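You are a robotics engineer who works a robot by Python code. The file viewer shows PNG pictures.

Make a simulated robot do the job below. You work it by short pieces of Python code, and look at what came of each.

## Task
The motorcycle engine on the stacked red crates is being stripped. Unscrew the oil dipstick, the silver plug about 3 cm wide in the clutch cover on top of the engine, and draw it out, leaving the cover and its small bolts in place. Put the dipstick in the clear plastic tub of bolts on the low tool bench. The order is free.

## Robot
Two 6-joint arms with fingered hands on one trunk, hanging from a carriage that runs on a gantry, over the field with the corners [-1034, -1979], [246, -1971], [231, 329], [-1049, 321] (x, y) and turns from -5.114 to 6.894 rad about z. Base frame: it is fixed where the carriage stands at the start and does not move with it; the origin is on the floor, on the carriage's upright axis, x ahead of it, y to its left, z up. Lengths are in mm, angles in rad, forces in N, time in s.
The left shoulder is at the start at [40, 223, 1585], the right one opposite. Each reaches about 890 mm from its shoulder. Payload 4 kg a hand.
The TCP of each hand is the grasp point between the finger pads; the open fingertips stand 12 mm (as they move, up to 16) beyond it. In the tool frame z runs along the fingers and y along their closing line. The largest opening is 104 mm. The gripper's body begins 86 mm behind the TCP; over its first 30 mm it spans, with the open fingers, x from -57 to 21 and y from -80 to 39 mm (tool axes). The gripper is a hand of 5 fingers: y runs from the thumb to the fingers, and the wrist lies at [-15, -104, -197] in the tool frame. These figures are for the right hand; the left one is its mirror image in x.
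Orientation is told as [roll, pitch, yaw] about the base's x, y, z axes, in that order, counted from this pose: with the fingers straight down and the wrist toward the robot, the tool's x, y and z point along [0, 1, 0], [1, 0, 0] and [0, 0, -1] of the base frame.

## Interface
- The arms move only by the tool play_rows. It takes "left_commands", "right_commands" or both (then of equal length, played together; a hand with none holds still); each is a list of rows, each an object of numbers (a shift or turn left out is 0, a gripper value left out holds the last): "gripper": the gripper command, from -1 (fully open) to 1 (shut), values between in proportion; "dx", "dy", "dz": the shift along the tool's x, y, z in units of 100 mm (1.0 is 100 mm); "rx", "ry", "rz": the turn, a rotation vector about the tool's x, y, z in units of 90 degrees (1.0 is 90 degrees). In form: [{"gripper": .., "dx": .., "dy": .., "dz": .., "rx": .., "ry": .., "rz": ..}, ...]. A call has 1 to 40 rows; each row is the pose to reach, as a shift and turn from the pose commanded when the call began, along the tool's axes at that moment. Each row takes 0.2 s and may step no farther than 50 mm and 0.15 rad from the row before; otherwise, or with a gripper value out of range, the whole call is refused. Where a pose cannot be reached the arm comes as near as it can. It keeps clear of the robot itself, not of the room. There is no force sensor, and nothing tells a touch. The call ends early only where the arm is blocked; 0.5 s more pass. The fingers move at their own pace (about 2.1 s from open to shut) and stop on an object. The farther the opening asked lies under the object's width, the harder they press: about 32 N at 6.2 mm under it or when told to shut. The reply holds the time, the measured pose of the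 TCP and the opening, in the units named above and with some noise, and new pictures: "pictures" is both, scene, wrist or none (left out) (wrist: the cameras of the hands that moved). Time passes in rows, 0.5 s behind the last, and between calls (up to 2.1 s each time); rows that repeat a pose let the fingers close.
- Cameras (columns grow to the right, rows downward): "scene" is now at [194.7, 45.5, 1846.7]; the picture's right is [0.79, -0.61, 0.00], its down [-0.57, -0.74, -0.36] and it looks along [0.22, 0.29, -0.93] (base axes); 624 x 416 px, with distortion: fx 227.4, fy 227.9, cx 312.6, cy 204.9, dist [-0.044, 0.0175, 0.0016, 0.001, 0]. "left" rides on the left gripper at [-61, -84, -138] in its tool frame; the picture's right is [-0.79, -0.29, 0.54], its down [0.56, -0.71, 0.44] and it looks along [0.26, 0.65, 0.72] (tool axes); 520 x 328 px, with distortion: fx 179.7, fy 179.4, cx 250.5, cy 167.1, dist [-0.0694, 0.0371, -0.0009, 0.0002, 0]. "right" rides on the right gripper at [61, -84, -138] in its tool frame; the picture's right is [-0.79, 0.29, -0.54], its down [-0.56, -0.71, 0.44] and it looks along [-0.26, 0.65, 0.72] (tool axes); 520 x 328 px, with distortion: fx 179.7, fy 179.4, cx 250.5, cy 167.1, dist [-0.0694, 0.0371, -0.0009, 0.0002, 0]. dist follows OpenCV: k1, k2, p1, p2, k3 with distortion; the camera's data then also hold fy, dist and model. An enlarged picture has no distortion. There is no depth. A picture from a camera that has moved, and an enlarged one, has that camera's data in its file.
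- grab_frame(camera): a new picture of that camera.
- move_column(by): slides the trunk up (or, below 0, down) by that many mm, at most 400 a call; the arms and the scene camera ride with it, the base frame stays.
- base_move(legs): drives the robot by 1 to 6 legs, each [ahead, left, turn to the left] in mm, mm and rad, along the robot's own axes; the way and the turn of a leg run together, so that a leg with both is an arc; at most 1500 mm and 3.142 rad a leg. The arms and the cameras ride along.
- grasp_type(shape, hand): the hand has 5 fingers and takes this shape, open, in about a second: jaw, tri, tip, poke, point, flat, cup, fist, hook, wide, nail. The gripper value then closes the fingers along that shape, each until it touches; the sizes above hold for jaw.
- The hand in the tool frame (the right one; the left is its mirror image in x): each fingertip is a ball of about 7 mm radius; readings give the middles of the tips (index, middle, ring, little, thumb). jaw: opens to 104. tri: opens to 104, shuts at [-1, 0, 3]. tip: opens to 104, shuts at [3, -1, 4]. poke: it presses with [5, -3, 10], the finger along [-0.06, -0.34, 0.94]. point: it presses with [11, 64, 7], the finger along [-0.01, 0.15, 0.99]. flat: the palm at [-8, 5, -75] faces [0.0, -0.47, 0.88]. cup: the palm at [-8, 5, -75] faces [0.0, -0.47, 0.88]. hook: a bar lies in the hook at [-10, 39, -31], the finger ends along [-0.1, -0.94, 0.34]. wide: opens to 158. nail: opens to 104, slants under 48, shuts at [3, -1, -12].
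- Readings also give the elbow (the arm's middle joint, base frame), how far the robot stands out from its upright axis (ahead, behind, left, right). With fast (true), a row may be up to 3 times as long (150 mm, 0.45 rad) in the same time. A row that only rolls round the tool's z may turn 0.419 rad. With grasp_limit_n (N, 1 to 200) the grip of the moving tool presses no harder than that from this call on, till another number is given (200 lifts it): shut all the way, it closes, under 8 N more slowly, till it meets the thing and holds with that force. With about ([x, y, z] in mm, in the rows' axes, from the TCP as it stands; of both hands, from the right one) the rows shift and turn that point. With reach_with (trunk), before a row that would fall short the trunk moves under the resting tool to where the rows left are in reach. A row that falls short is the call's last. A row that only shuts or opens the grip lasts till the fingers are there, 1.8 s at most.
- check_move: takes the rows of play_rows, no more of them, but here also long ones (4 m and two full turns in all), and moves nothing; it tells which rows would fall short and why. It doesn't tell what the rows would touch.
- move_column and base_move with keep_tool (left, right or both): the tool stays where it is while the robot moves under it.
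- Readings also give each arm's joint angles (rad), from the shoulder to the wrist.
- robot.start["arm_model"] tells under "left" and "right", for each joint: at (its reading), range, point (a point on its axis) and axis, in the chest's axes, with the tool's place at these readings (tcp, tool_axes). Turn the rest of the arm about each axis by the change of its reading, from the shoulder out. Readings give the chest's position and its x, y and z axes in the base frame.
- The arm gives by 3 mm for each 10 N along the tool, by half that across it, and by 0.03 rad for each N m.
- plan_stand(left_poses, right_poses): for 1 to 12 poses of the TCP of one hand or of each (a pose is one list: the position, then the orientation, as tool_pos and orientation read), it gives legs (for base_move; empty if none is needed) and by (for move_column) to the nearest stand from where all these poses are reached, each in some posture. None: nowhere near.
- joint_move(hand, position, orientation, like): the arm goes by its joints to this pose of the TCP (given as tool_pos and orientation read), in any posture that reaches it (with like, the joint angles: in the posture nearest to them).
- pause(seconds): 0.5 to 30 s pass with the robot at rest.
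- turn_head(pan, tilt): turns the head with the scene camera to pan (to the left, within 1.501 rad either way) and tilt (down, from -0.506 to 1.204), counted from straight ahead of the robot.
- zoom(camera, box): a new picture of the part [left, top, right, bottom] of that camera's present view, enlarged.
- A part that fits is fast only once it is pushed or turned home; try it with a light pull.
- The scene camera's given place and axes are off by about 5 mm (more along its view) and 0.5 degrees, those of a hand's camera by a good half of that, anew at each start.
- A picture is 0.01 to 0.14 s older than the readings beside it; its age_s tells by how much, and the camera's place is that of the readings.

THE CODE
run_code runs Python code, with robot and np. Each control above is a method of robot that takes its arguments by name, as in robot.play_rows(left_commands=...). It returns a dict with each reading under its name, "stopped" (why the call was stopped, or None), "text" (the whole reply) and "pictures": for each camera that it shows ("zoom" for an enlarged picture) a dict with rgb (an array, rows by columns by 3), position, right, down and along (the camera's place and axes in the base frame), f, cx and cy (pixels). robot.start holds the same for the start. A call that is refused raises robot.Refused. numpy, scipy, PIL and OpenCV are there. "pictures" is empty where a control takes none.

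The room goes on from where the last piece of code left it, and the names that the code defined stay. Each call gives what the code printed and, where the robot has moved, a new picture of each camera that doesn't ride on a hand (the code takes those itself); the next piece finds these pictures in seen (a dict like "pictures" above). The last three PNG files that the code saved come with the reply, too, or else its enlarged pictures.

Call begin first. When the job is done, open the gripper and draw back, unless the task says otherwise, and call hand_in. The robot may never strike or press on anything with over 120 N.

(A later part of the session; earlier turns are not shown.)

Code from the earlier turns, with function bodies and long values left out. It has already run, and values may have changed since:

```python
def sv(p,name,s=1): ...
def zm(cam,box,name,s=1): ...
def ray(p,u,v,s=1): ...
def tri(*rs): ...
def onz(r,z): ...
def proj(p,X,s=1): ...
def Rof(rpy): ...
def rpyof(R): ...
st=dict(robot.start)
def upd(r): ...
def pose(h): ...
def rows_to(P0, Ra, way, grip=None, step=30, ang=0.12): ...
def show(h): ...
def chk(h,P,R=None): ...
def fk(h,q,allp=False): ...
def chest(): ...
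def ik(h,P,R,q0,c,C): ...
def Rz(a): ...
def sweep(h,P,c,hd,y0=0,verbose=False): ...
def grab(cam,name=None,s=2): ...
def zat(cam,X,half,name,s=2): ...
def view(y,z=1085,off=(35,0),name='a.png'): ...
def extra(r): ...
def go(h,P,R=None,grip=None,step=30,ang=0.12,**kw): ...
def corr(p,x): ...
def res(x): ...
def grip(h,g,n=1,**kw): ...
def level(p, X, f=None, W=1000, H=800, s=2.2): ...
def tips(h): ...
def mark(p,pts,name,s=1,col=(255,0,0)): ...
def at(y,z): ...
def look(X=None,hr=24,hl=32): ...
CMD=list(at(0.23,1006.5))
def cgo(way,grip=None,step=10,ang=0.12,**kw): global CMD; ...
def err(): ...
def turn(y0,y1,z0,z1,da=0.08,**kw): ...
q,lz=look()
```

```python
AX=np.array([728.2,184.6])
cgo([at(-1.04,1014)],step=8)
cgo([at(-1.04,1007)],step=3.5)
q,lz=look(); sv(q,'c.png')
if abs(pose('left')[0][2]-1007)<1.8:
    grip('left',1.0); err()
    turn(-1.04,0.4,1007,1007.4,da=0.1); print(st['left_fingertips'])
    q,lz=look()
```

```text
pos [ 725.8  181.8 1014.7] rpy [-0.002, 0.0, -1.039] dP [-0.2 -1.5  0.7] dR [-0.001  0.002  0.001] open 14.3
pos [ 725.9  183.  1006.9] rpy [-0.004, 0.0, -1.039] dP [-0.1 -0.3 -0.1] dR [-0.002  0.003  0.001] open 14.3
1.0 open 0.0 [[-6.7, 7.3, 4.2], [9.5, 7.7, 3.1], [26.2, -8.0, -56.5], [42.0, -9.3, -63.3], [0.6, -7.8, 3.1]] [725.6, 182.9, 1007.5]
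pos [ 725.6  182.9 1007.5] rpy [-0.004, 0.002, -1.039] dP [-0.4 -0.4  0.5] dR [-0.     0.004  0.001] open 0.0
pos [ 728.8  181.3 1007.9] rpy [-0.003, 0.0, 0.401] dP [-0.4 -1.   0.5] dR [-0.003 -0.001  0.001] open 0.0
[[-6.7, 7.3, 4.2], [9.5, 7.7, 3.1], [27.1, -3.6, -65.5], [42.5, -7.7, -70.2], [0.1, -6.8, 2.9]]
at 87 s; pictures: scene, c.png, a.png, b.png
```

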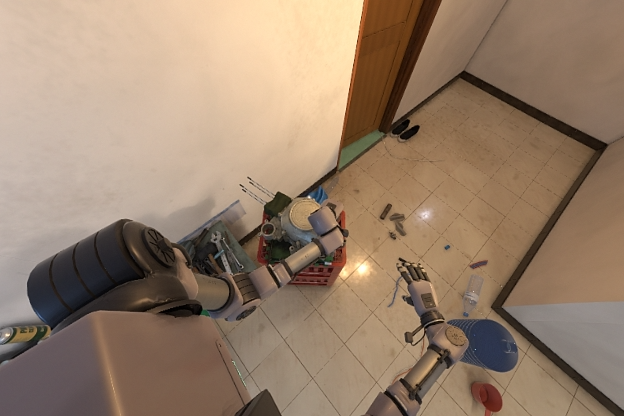

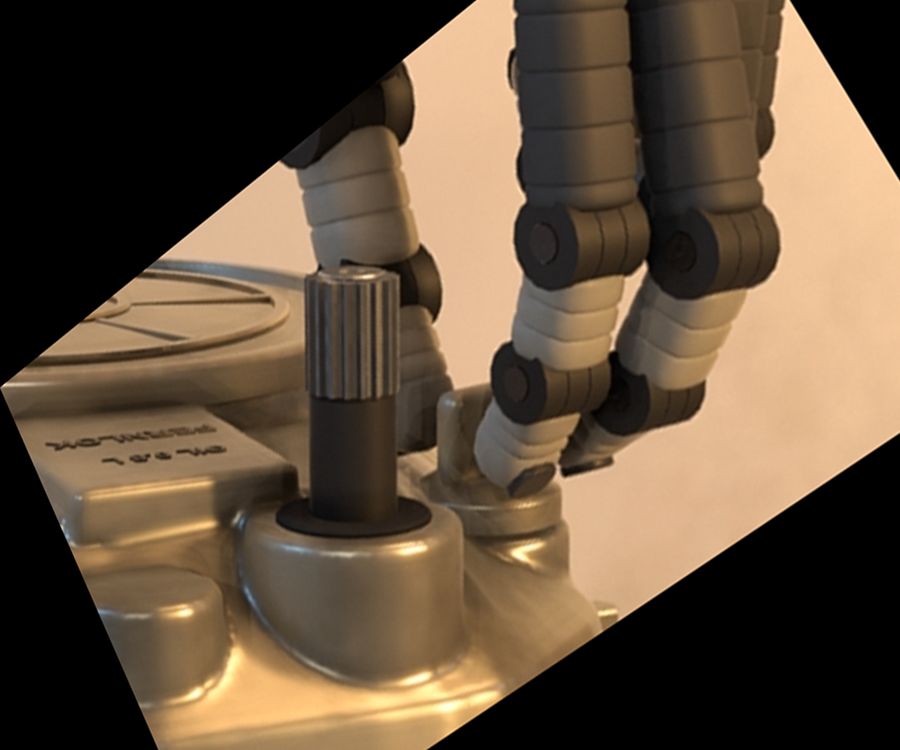

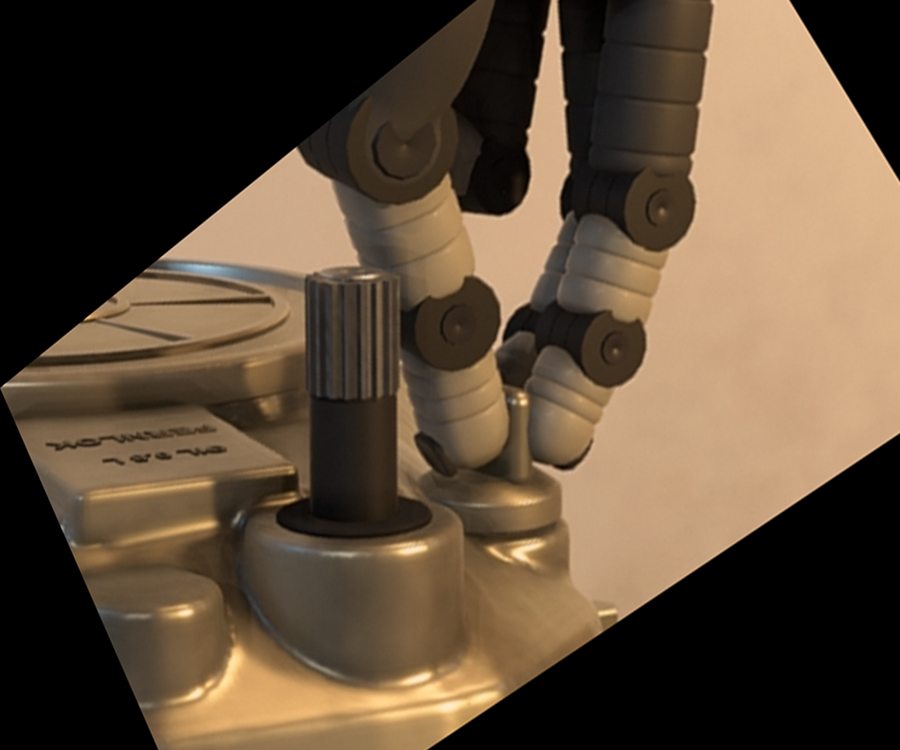

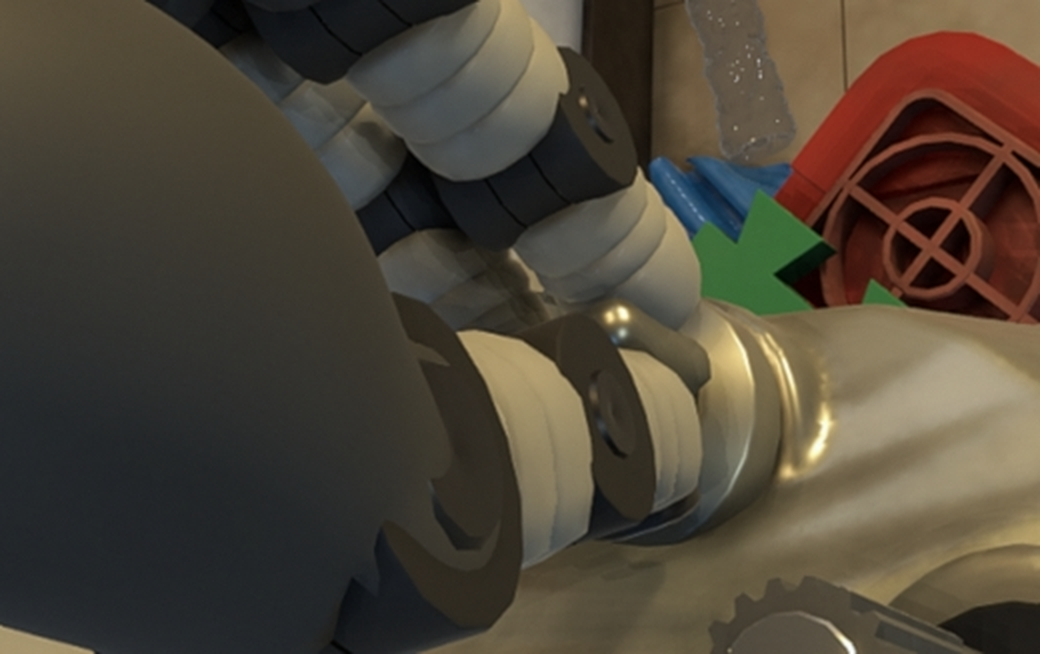

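```python
turn(0.4,2.0,1007.4,1008.5,da=0.1); print(st['left_fingertips'])
z0=pose('left')[0][2]
cgo([at(2.0,1011.5)],step=1.5)
print('rose',pose('left')[0][2]-z0)
q,lz=look()
```

```text
pos [ 730.9  185.4 1009.2] rpy [0.0, -0.006, 2.004] dP [ 0.4 -0.2  0.7] dR [0.005 0.003 0.004] open 0.0
[[-6.7, 7.3, 4.2], [9.5, 7.7, 3.1], [27.1, -3.6, -65.5], [42.5, -7.7, -70.2], [0.1, -6.8, 2.9]]
pos [ 730.5  185.2 1009.5] rpy [0.0, -0.006, 2.004] dP [ 0.  -0.4 -2. ] dR [0.005 0.003 0.004] open 0.0
rose 0.2999999999999545
at 91 s; pictures: scene, a.png, b.png
```

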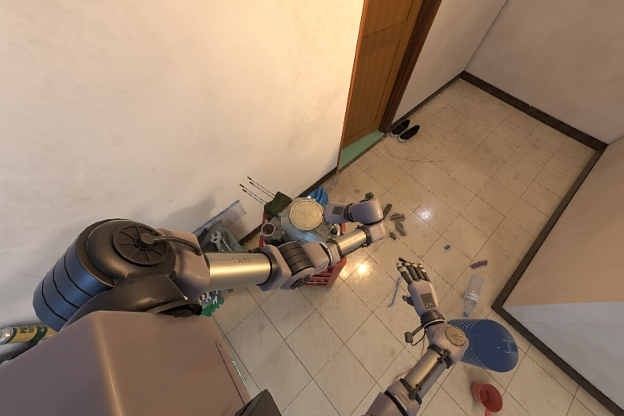

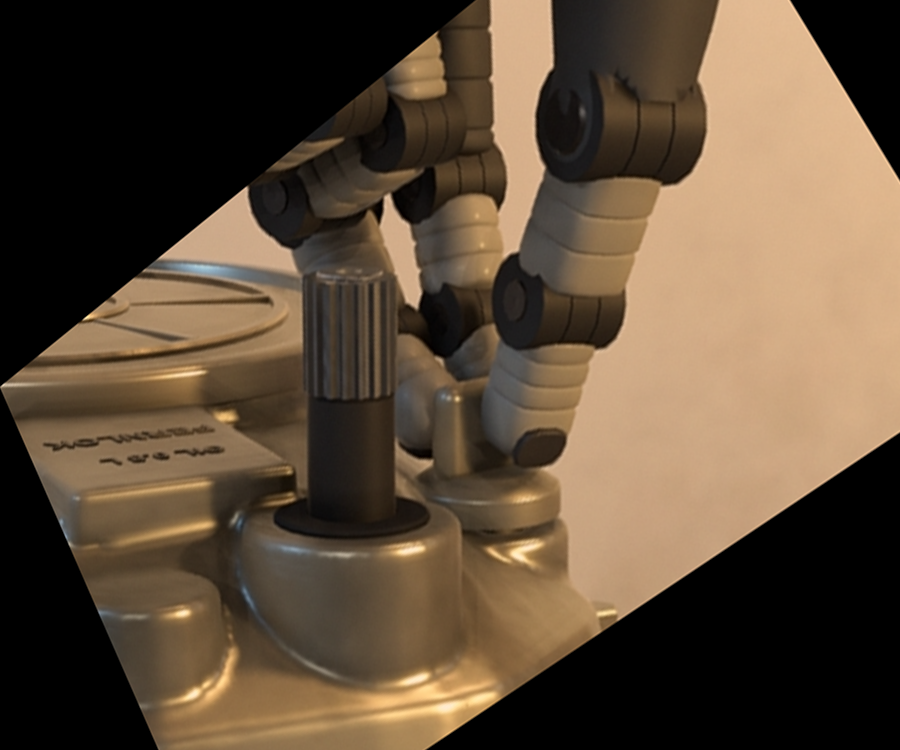

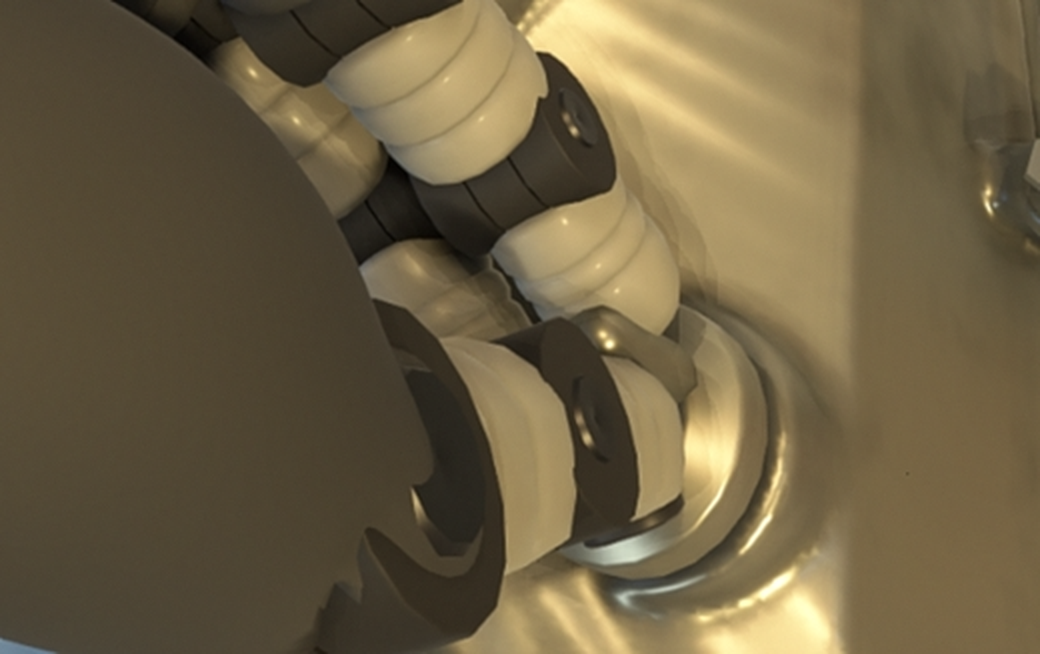

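```python
def stroke(zg,y0=-1.12,y1=2.02):
    ycur=rpyof(CMD[1])[2]
    cgo([at(ycur,zg+0.5)],step=2)
    grip('left',0.70)
    cgo([at(ycur,zg+23)],step=8)
    turn(ycur,y0,zg+23,zg+23,da=0.14)
    cgo([at(y0,zg+8),at(y0,zg+4),at(y0,zg)],step=8)
    q,lz=look(); sv(q,'c.png')
    if abs(pose('left')[0][2]-zg)>2.2: print('NOT DOWN'); return
    grip('left',1.0); err()
    turn(y0,y1,zg,zg+1.5,da=0.1); print(st['left_fingertips'])
    z0=pose('left')[0][2]
    cgo([at(y1,zg+5)],step=1.8)
    print('rose',pose('left')[0][2]-z0)
    q,lz=look()
stroke(1008.0)
```

```text
pos [ 730.7  185.2 1009.1] rpy [0.0, -0.008, 2.004] dP [ 0.2 -0.4  0.6] dR [0.007 0.003 0.004] open 0.0
0.7 open 18.5 [[-7.0, 14.7, 3.8], [10.5, 15.2, 2.9], [25.6, -7.0, -55.7], [42.0, -10.0, -63.0], [0.1, -15.7, 2.5]] [730.4, 185.5, 1009.0]
pos [ 730.6  185.5 1032.3] rpy [0.0, -0.007, 2.0] dP [ 0.1 -0.1  1.3] dR [0.006 0.003 0.   ] open 17.9
pos [ 727.5  183.2 1032.6] rpy [0.007, 0.0, -1.124] dP [ 1.6 -0.3  1.6] dR [ 0.003 -0.006 -0.004] open 17.9
pos [ 726.1  182.  1009. ] rpy [0.0, 0.002, -1.121] dP [ 0.2 -1.5  1. ] dR [ 0.002  0.001 -0.001] open 17.9
1.0 open 2.4 [[-6.1, 5.5, 4.1], [9.6, 5.9, 3.6], [25.6, -6.7, -58.1], [41.8, -9.3, -63.9], [1.2, -9.2, 1.9]] [726.0, 182.2, 1008.9]
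pos [ 726.   182.2 1008.9] rpy [0.002, 0.002, -1.121] dP [ 0.1 -1.3  0.9] dR [ 0.003 -0.001 -0.001] open 2.4
pos [ 729.7  186.8 1010.5] rpy [-0.002, -0.009, 2.02] dP [-0.8  1.1  1. ] dR [ 0.009  0.002 -0.   ] open 0.1
[[-6.1, 5.5, 4.1], [9.6, 5.9, 3.6], [26.9, -4.3, -65.7], [43.8, -7.0, -70.5], [-0.6, -8.7, 2.5]]
pos [ 729.4  186.7 1011. ] rpy [0.003, -0.004, 2.019] dP [-1.1  1.  -2. ] dR [ 0.002  0.004 -0.001] open 0.1
rose 0.5
at 109 s; pictures: scene, c.png, a.png, b.png
```

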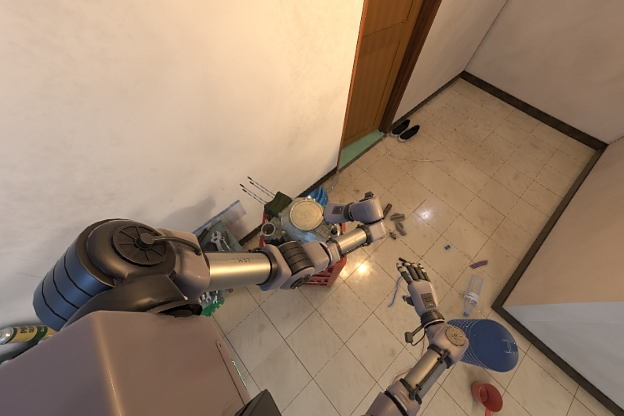

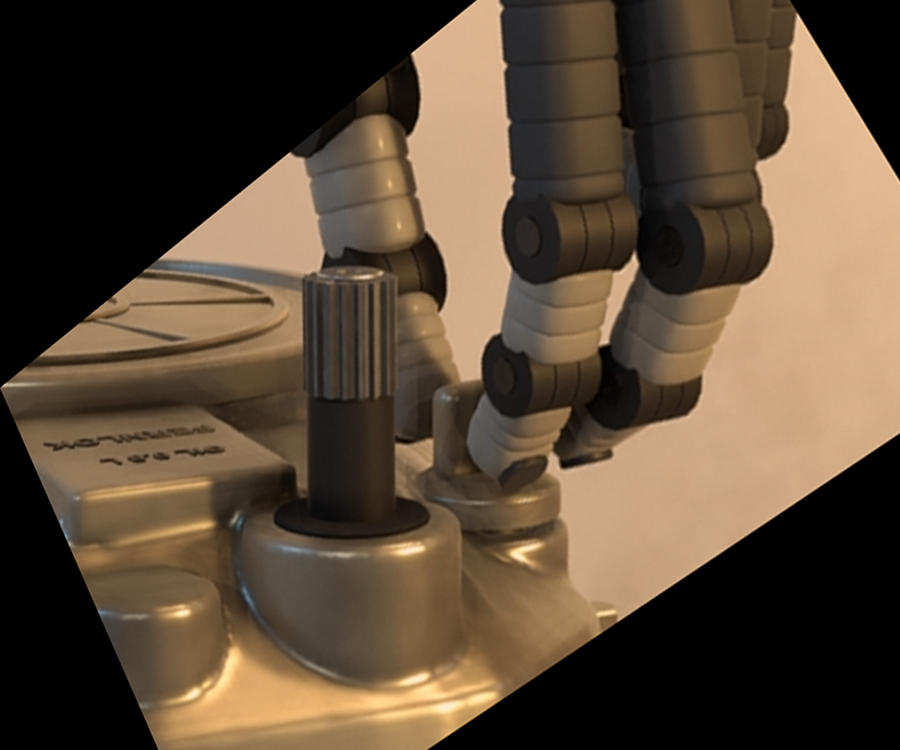

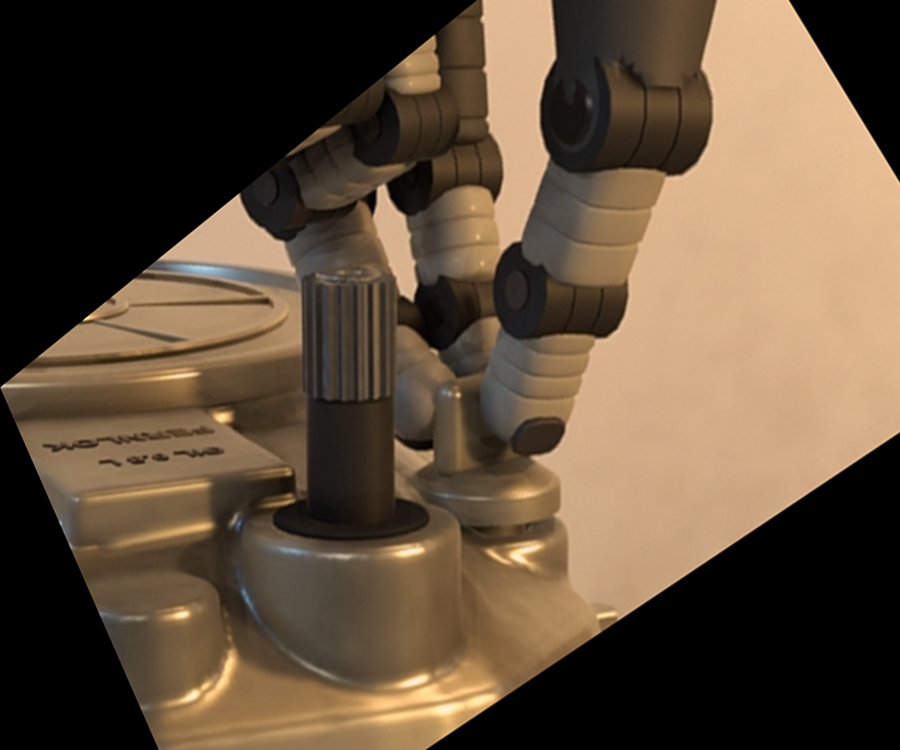

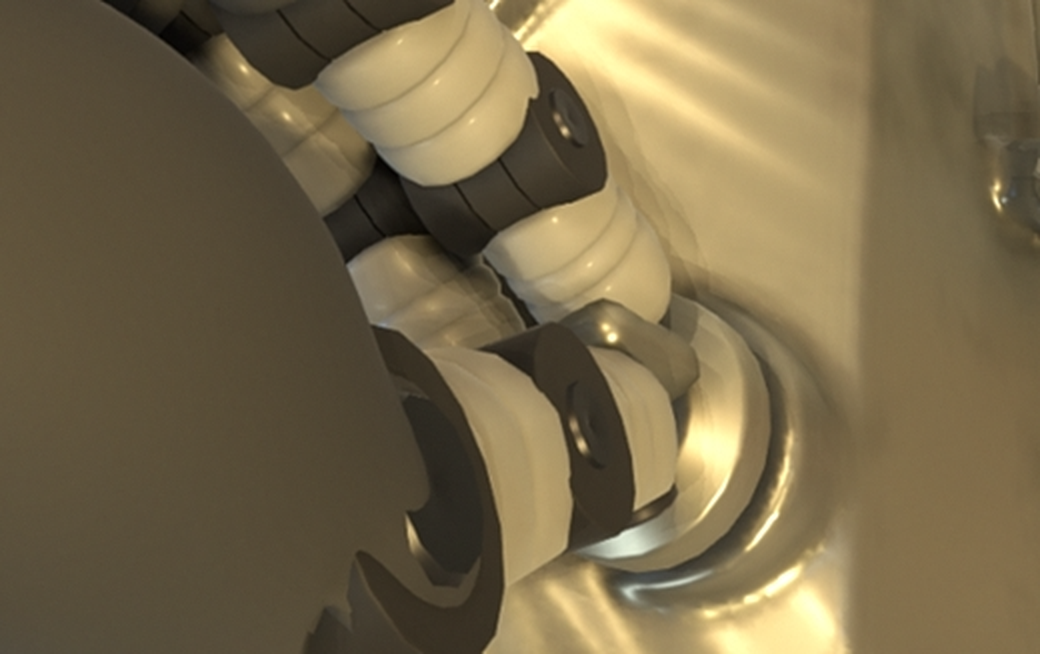

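```python
CMD[0]=CMD[0]+np.array([0,0,0.7])
stroke(1008.8)
```

```text
pos [ 729.9  186.8 1010.5] rpy [0.002, -0.007, 2.021] dP [-0.6  1.1  1.2] dR [0.005 0.005 0.001] open 0.1
0.7 open 16.1 [[-6.8, 15.9, 4.2], [10.1, 14.9, 3.9], [26.0, -6.4, -56.7], [42.2, -8.6, -62.9], [-0.1, -15.3, 3.1]] [731.6, 185.4, 1009.1]
pos [ 730.4  185.2 1032.2] rpy [0.006, -0.002, 2.019] dP [-0.1 -0.5  0.4] dR [-0.001  0.006 -0.001] open 15.7
pos [ 725.2  183.3 1032.3] rpy [0.001, -0.006, -1.122] dP [-0.7 -0.2  0.5] dR [-0.005 -0.004 -0.002] open 15.7
pos [ 726.5  182.3 1008.4] rpy [-0.001, -0.006, -1.121] dP [ 0.6 -1.2 -0.4] dR [-0.006 -0.002 -0.001] open 15.7
1.0 open 1.6 [[-6.0, 6.5, 4.0], [10.7, 6.6, 4.0], [26.1, -7.2, -58.1], [42.3, -9.9, -63.8], [0.0, -9.0, 2.0]] [726.2, 181.8, 1008.1]
pos [ 726.2  181.8 1008.1] rpy [-0.001, -0.006, -1.121] dP [ 0.3 -1.7 -0.7] dR [-0.006 -0.002 -0.001] open 1.6
pos [ 729.4  185.4 1010. ] rpy [-0.005, -0.009, 2.024] dP [-1.1 -0.3 -0.3] dR [ 0.01  -0.001  0.004] open 0.2
[[-5.8, 7.7, 3.4], [10.2, 5.7, 2.9], [26.5, -4.4, -65.2], [43.4, -7.2, -70.7], [-0.1, -7.9, 1.8]]
pos [ 729.4  185.6 1010.9] rpy [-0.003, -0.007, 2.024] dP [-1.1 -0.1 -2.9] dR [0.008 0.    0.004] open 0.2
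rose 0.8999999999999773
at 127 s; pictures: scene, c.png, a.png, b.png
```

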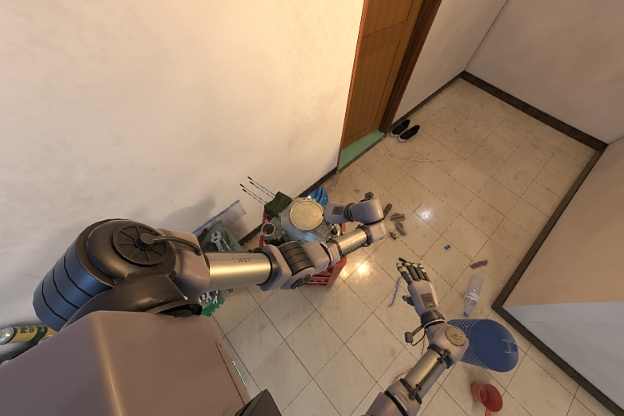

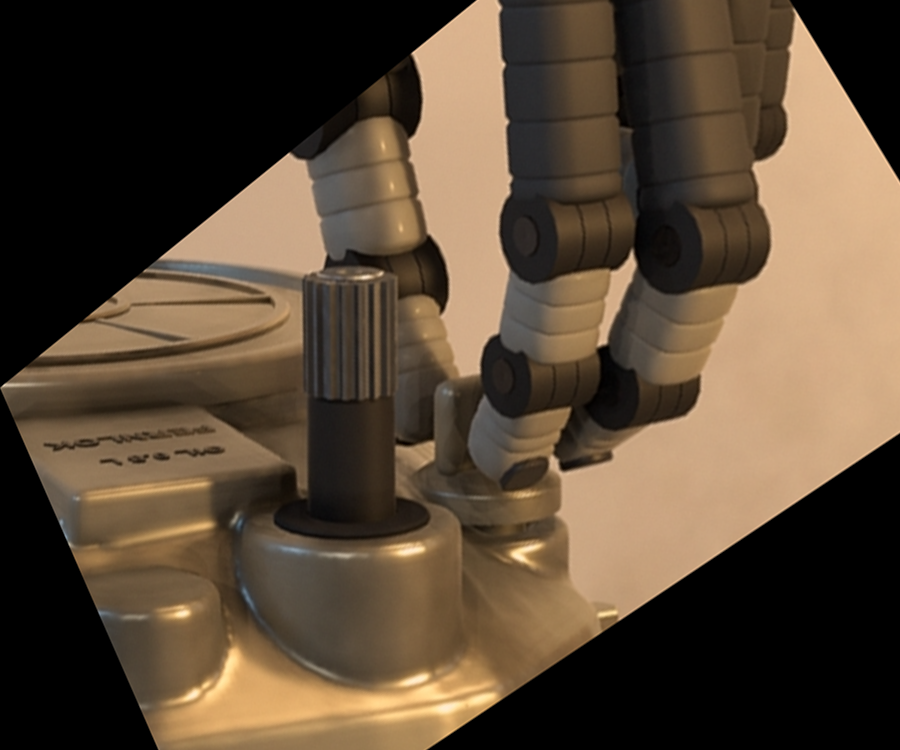

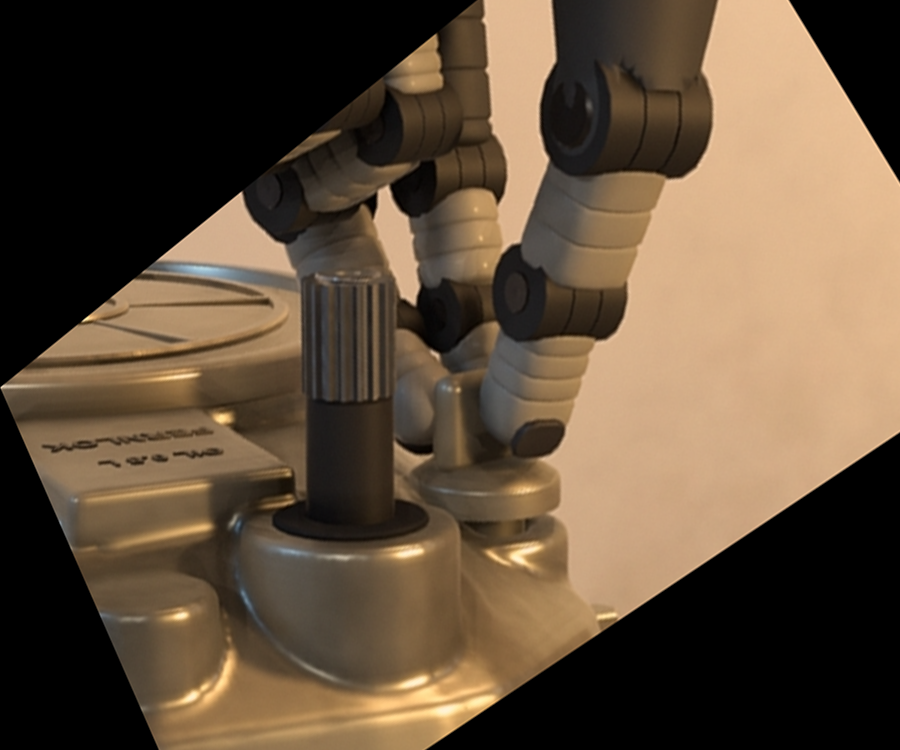

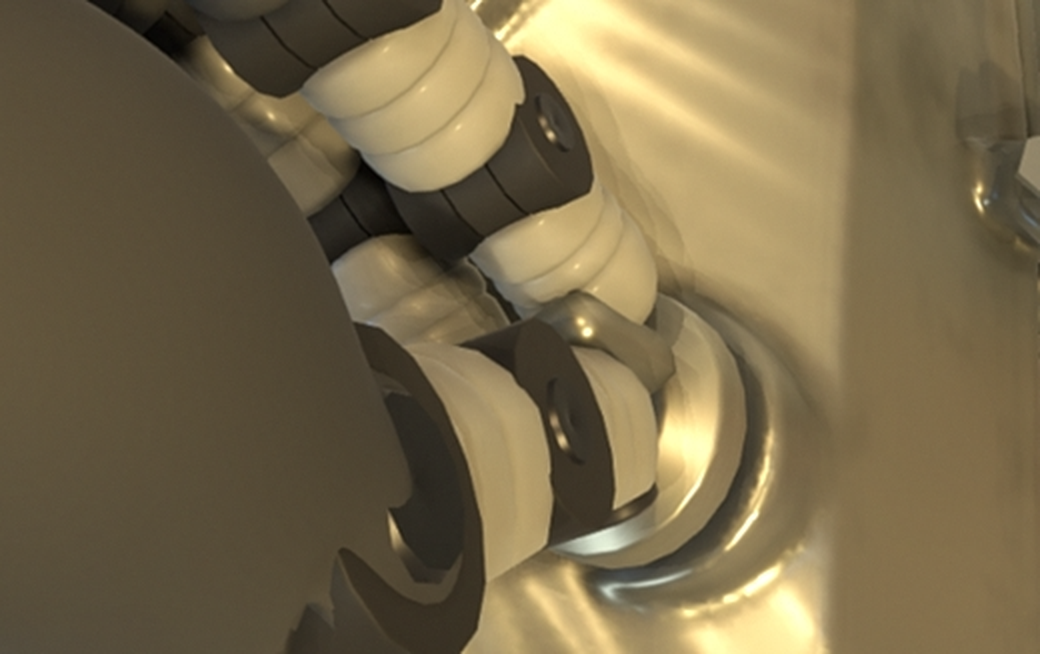

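```python
stroke(1010.0)
```

```text
pos [ 728.8  185.4 1009.7] rpy [-0.003, -0.009, 2.024] dP [-1.7 -0.3 -0.8] dR [0.009 0.001 0.004] open 0.2
0.7 open 17.0 [[-6.6, 15.2, 4.7], [10.1, 15.3, 4.3], [26.5, -7.6, -56.1], [42.4, -10.5, -62.8], [-0.1, -15.6, 3.3]] [731.3, 185.7, 1010.9]
pos [ 730.5  184.5 1032.4] rpy [-0.002, -0.004, 2.021] dP [ 0.  -1.2 -0.6] dR [ 0.004 -0.     0.001] open 16.9
pos [ 725.6  182.4 1032. ] rpy [0.005, 0.004, -1.121] dP [-0.3 -1.1 -1. ] dR [ 0.006 -0.003 -0.001] open 16.9
pos [ 725.6  183.  1010.4] rpy [0.004, 0.0, -1.121] dP [-0.3 -0.5  0.4] dR [ 0.002 -0.004 -0.001] open 16.9
1.0 open 1.8 [[-6.3, 7.1, 3.8], [11.0, 7.8, 3.8], [25.7, -7.0, -56.8], [41.6, -10.0, -63.6], [0.5, -8.1, 1.9]] [725.3, 183.4, 1009.9]
pos [ 725.3  183.4 1009.9] rpy [0.004, 0.0, -1.119] dP [-0.6 -0.1 -0.1] dR [ 0.002 -0.004  0.001] open 1.8
pos [ 730.5  185.6 1010.9] rpy [-0.004, -0.009, 2.023] dP [ 0.  -0.1 -0.6] dR [0.01  0.    0.003] open 0.0
[[-6.3, 7.1, 3.8], [10.0, 6.3, 4.6], [26.8, -3.5, -65.5], [43.3, -6.9, -71.1], [0.5, -8.1, 1.9]]
pos [ 730.2  185.5 1011.4] rpy [-0.001, -0.005, 2.019] dP [-0.3 -0.2 -3.6] dR [ 0.005  0.001 -0.001] open 0.0
rose 0.5
at 145 s; pictures: scene, c.png, a.png, b.png
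```

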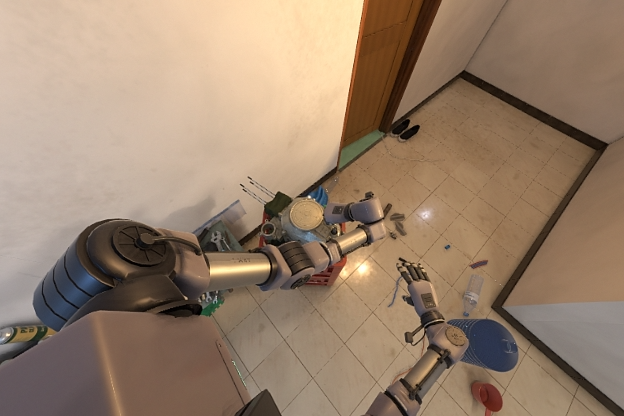

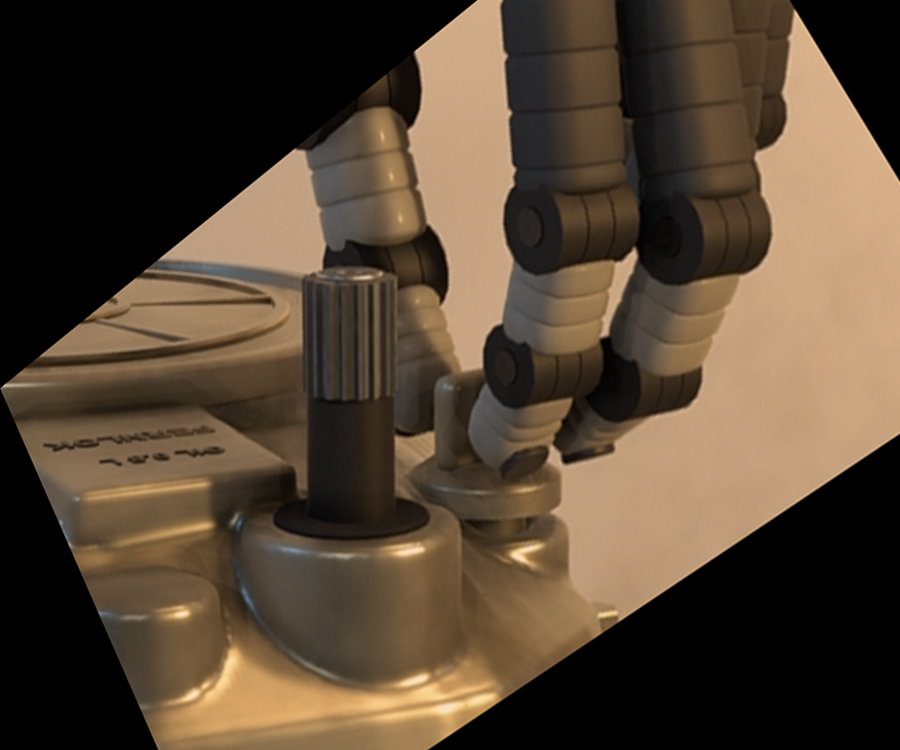

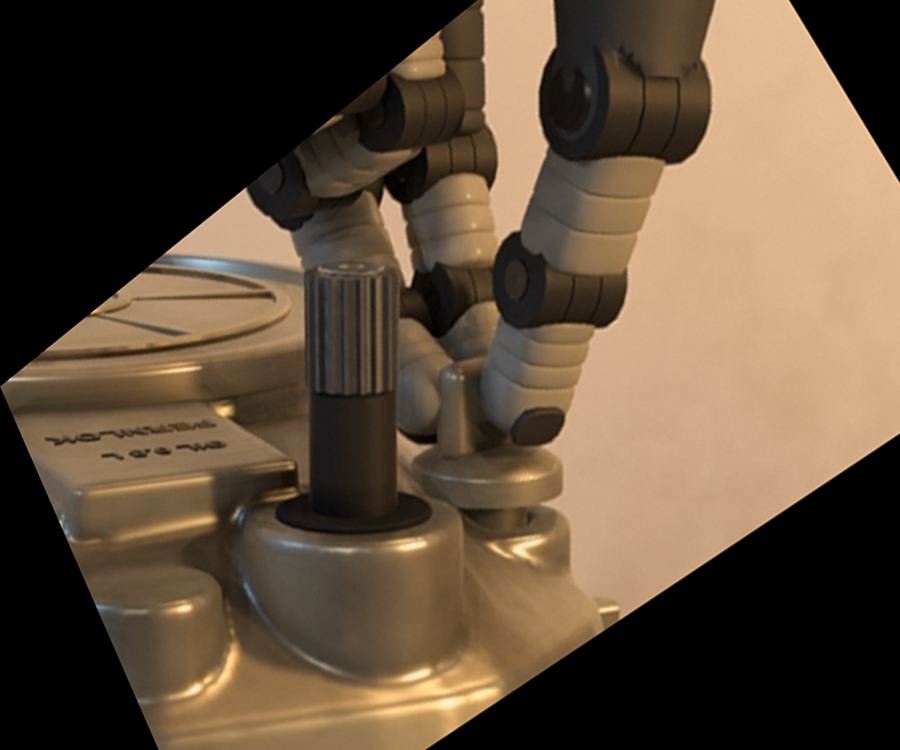

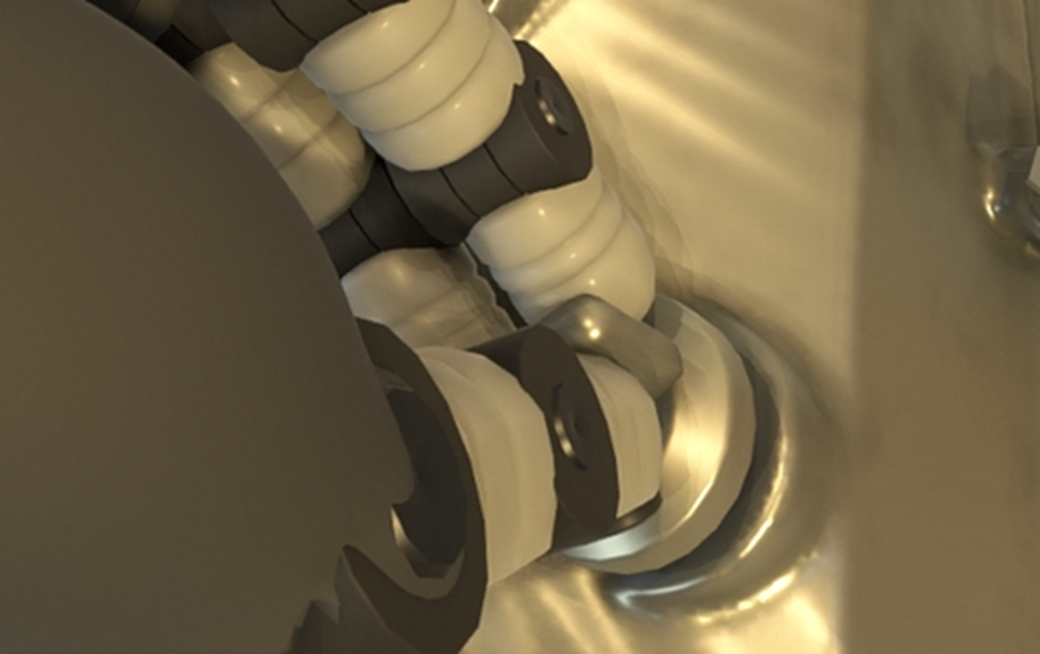

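```python
stroke(1011.0)
```

```text
pos [ 730.5  185.7 1011. ] rpy [0.0, -0.007, 2.02] dP [ 0.   0.  -0.5] dR [0.006 0.003 0.   ] open 0.0
0.7 open 17.9 [[-6.9, 15.5, 3.4], [9.6, 15.3, 3.8], [25.9, -6.1, -55.5], [42.4, -9.0, -62.9], [0.8, -16.2, 1.2]] [730.0, 184.3, 1011.7]
pos [ 729.2  184.6 1034.5] rpy [-0.001, -0.003, 2.019] dP [-1.3 -1.1  0.5] dR [ 0.003  0.    -0.001] open 15.8
pos [ 725.8  183.1 1033.9] rpy [0.004, 0.003, -1.121] dP [-0.1 -0.4 -0.1] dR [ 0.004 -0.002 -0.001] open 15.8
pos [ 725.5  183.3 1011.2] rpy [0.003, 0.001, -1.12] dP [-0.4 -0.2  0.2] dR [ 0.002 -0.002 -0.   ] open 15.8
1.0 open 0.5 [[-6.0, 8.6, 4.0], [9.6, 7.2, 4.7], [26.4, -7.5, -57.6], [41.7, -10.4, -64.6], [-0.2, -6.8, 2.6]] [725.1, 182.0, 1010.7]
pos [ 725.1  182.  1010.7] rpy [0.003, 0.003, -1.12] dP [-0.8 -1.5 -0.3] dR [ 0.004 -0.001 -0.   ] open 0.5
pos [ 730.5  186.  1012.3] rpy [-0.004, -0.003, 2.025] dP [ 0.   0.3 -0.2] dR [ 0.004 -0.002  0.005] open 0.6
[[-6.3, 8.7, 3.0], [10.4, 7.4, 3.2], [27.1, -3.7, -65.1], [42.7, -7.1, -70.7], [-0.2, -6.8, 2.6]]
pos [ 730.1  185.8 1012.8] rpy [-0.001, -0.005, 2.023] dP [-0.4  0.1 -3.2] dR [0.005 0.001 0.003] open 0.5
rose 0.5
at 163 s; pictures: scene, c.png, a.png, b.png
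```

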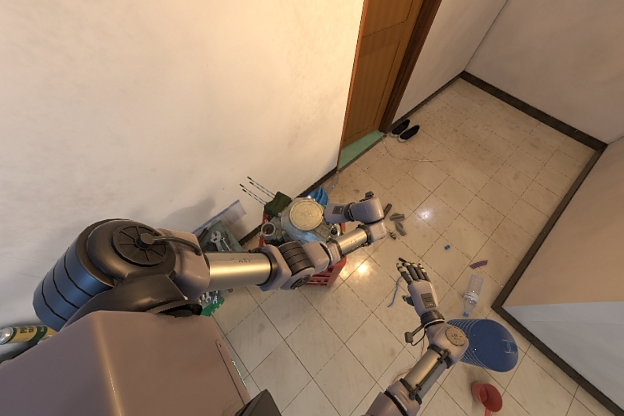

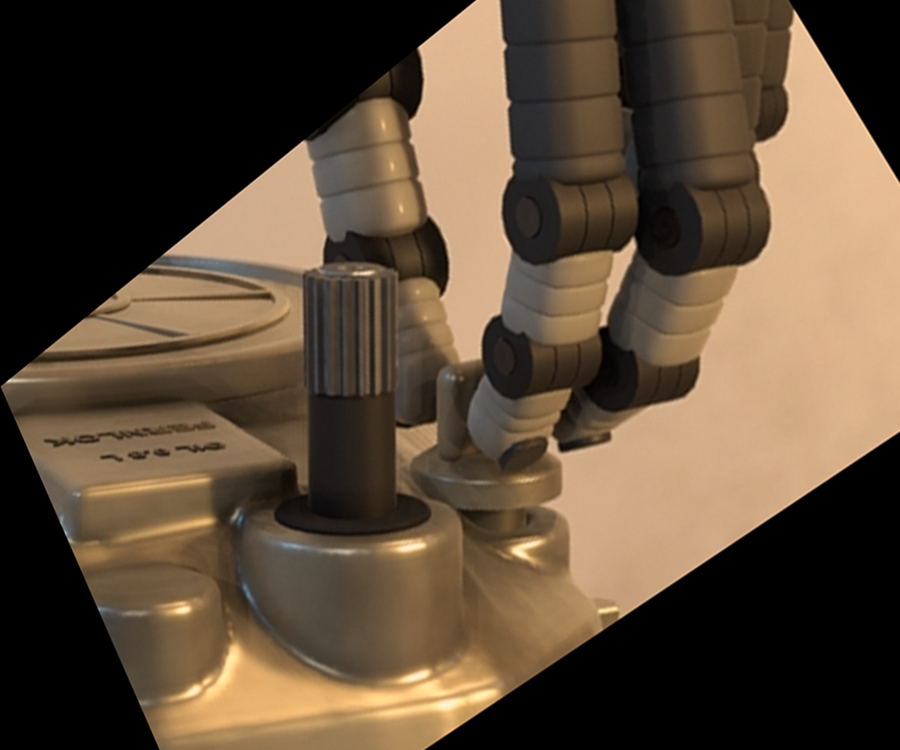

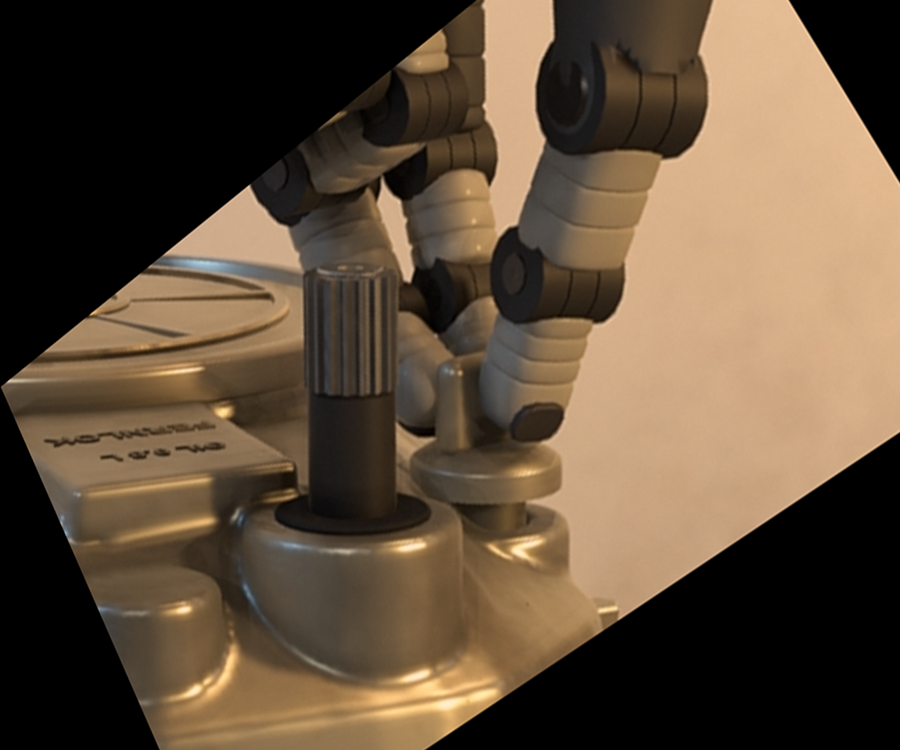

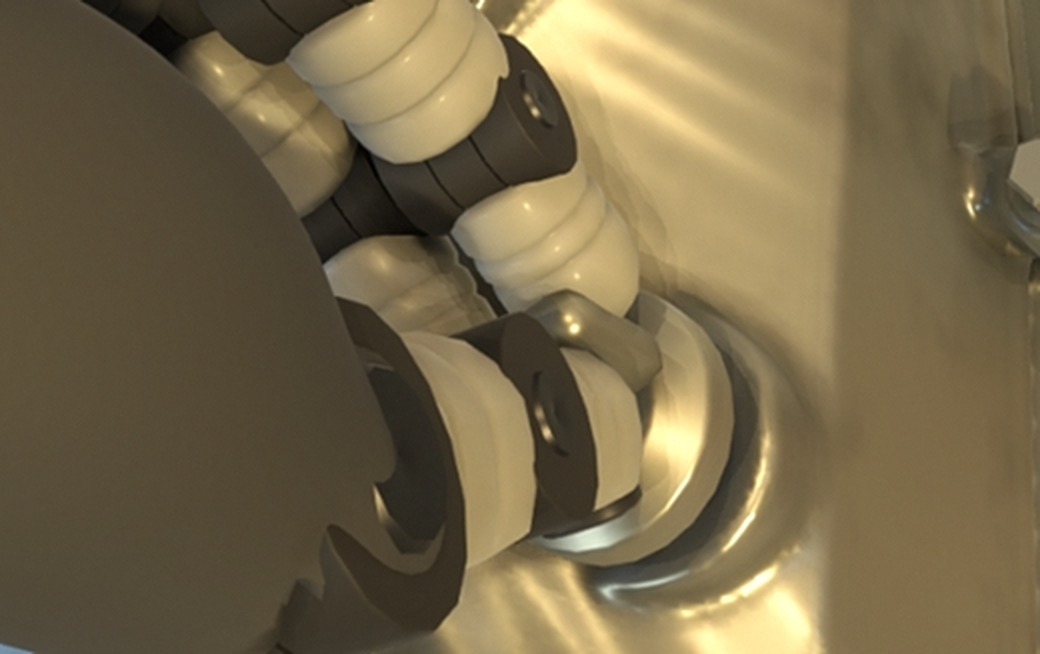

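```python
stroke(1012.0)
```

```text
pos [ 730.3  185.9 1012.3] rpy [-0.003, -0.005, 2.023] dP [-0.2  0.2 -0.2] dR [ 0.006 -0.001  0.003] open 0.5
0.7 open 16.9 [[-7.5, 15.0, 3.8], [9.9, 15.2, 3.6], [25.4, -6.9, -55.5], [42.1, -10.1, -61.7], [0.3, -15.4, 2.8]] [730.3, 185.2, 1012.8]
pos [ 729.4  185.  1035.6] rpy [-0.003, -0.003, 2.023] dP [-1.1 -0.7  0.6] dR [ 0.004 -0.001  0.003] open 16.9
pos [ 726.7  183.6 1035.4] rpy [0.001, 0.003, -1.118] dP [0.8 0.1 0.4] dR [0.003 0.    0.002] open 16.8
pos [ 725.6  183.6 1011.3] rpy [-0.001, 0.003, -1.117] dP [-0.3  0.1 -0.7] dR [0.002 0.002 0.003] open 16.8
1.0 open 0.3 [[-5.6, 8.7, 4.3], [9.4, 6.9, 2.1], [25.6, -6.5, -59.7], [42.7, -9.9, -65.8], [0.8, -6.5, 1.7]] [725.5, 183.8, 1011.2]
pos [ 725.5  183.8 1011.2] rpy [0.0, 0.002, -1.115] dP [-0.4  0.3 -0.8] dR [0.002 0.001 0.005] open 0.3
pos [ 729.6  183.9 1013.9] rpy [-0.004, -0.002, 2.019] dP [-0.9 -1.8  0.4] dR [ 0.004 -0.003 -0.001] open 0.3
[[-5.6, 8.7, 4.3], [9.4, 6.9, 2.1], [26.5, -3.9, -65.7], [43.3, -7.2, -71.1], [0.0, -6.3, 1.7]]
pos [ 730.5  185.4 1016.1] rpy [-0.002, -0.001, 2.017] dP [ 0.  -0.3 -0.9] dR [ 0.002 -0.001 -0.003] open 0.3
rose 2.2000000000000455
at 182 s; pictures: scene, c.png, a.png, b.png
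```

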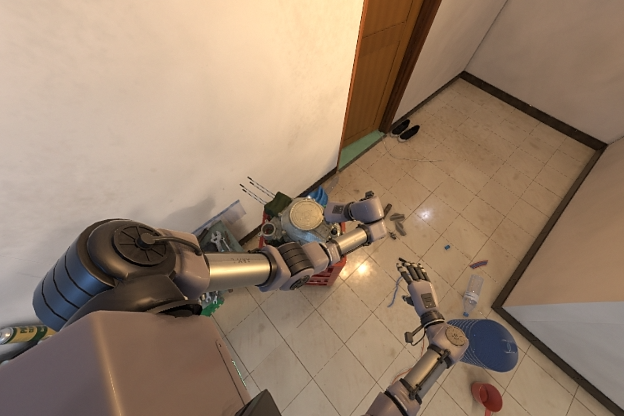

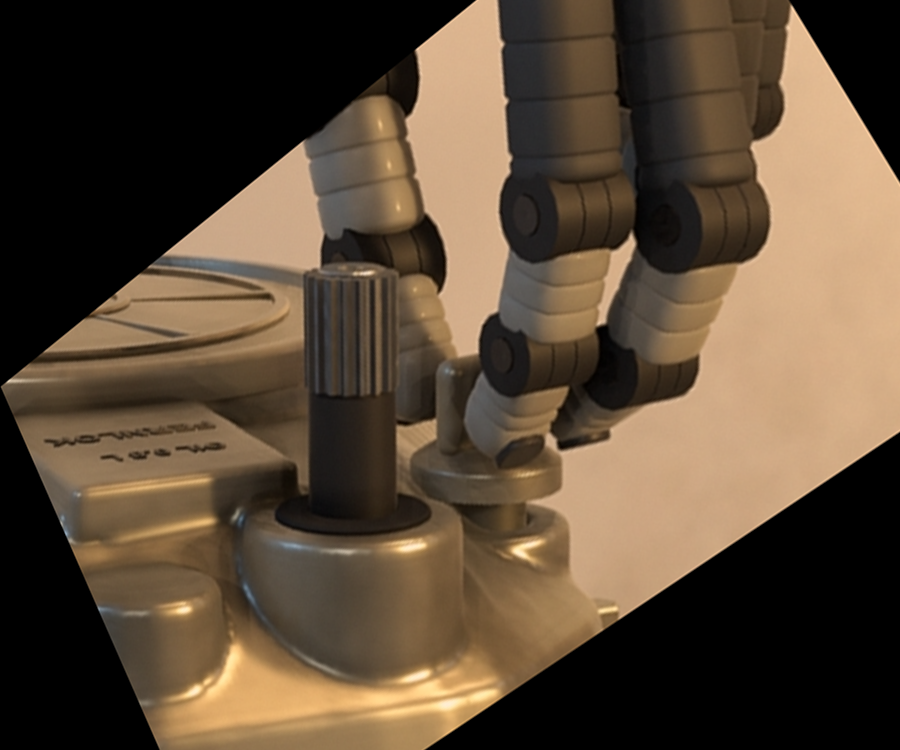

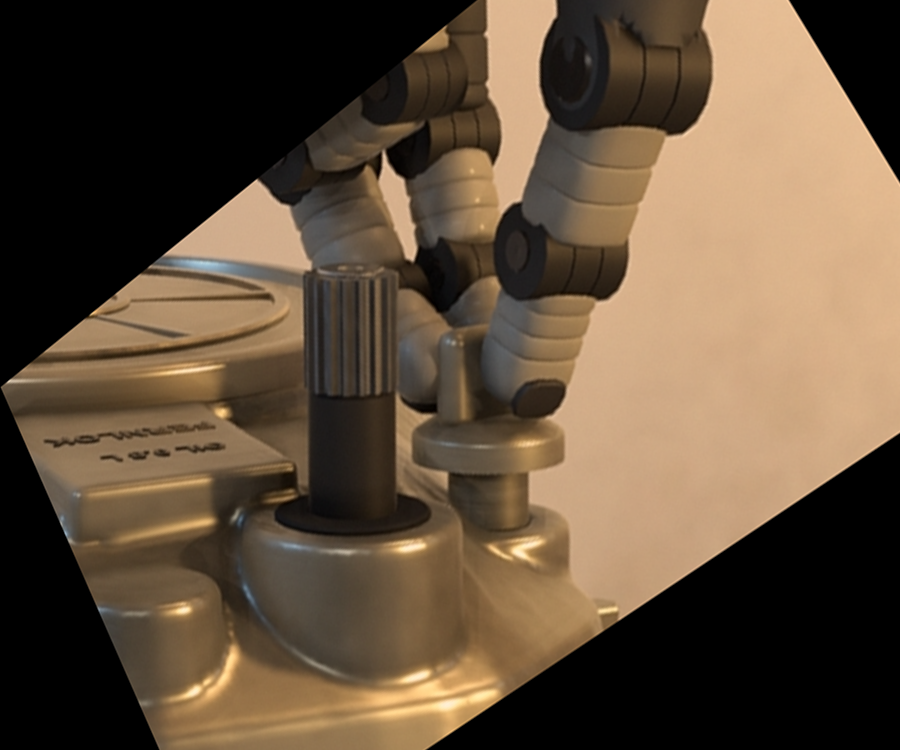

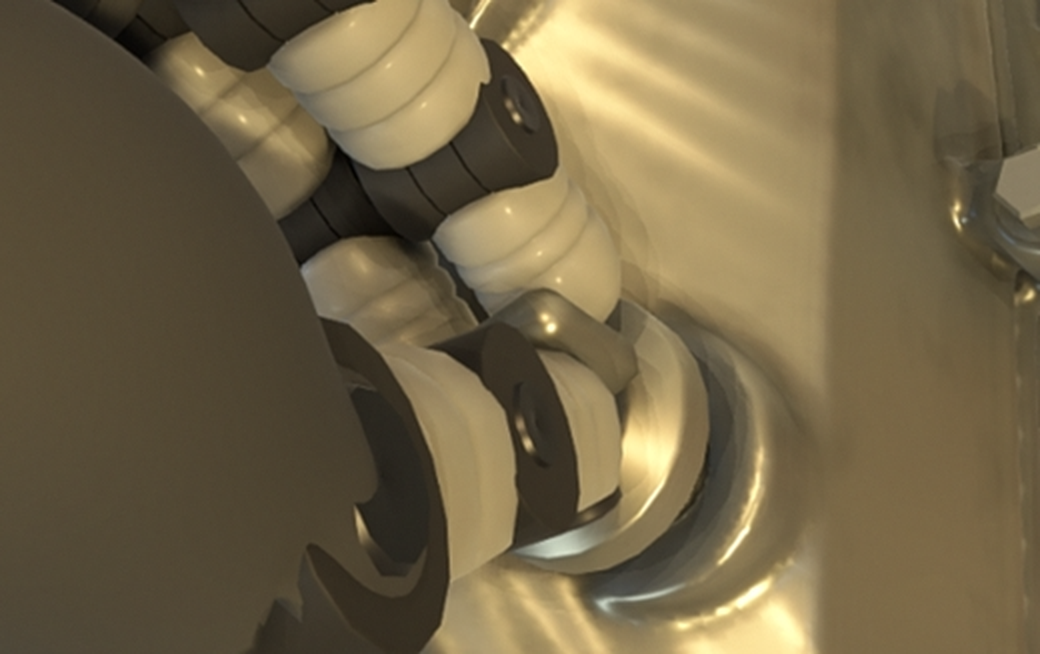

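```python
cgo([at(2.02,1025)],step=3)
cgo([at(2.02,1042)],step=4); show('left')
q,lz=look([AX[0],AX[1],1020],hr=30,hl=40)
```

```text
pos [ 730.9  183.1 1025.4] rpy [-0.002, -0.001, 2.017] dP [ 0.4 -2.6  0.4] dR [ 0.002 -0.001 -0.003] open 0.3
pos [ 730.6  183.3 1042. ] rpy [-0.002, -0.001, 2.017] dP [ 0.1 -2.4  0. ] dR [ 0.002 -0.001 -0.003] open 0.4
left [730.6, 183.3, 1042.0] [-0.002, -0.001, 2.017] open 0.4 q [0.457, -0.141, 0.0, 0.935, -0.649, -1.782, 2.19] elbow [452.1, 91.2, 1291.3]
at 184 s; pictures: scene, a.png, b.png
```

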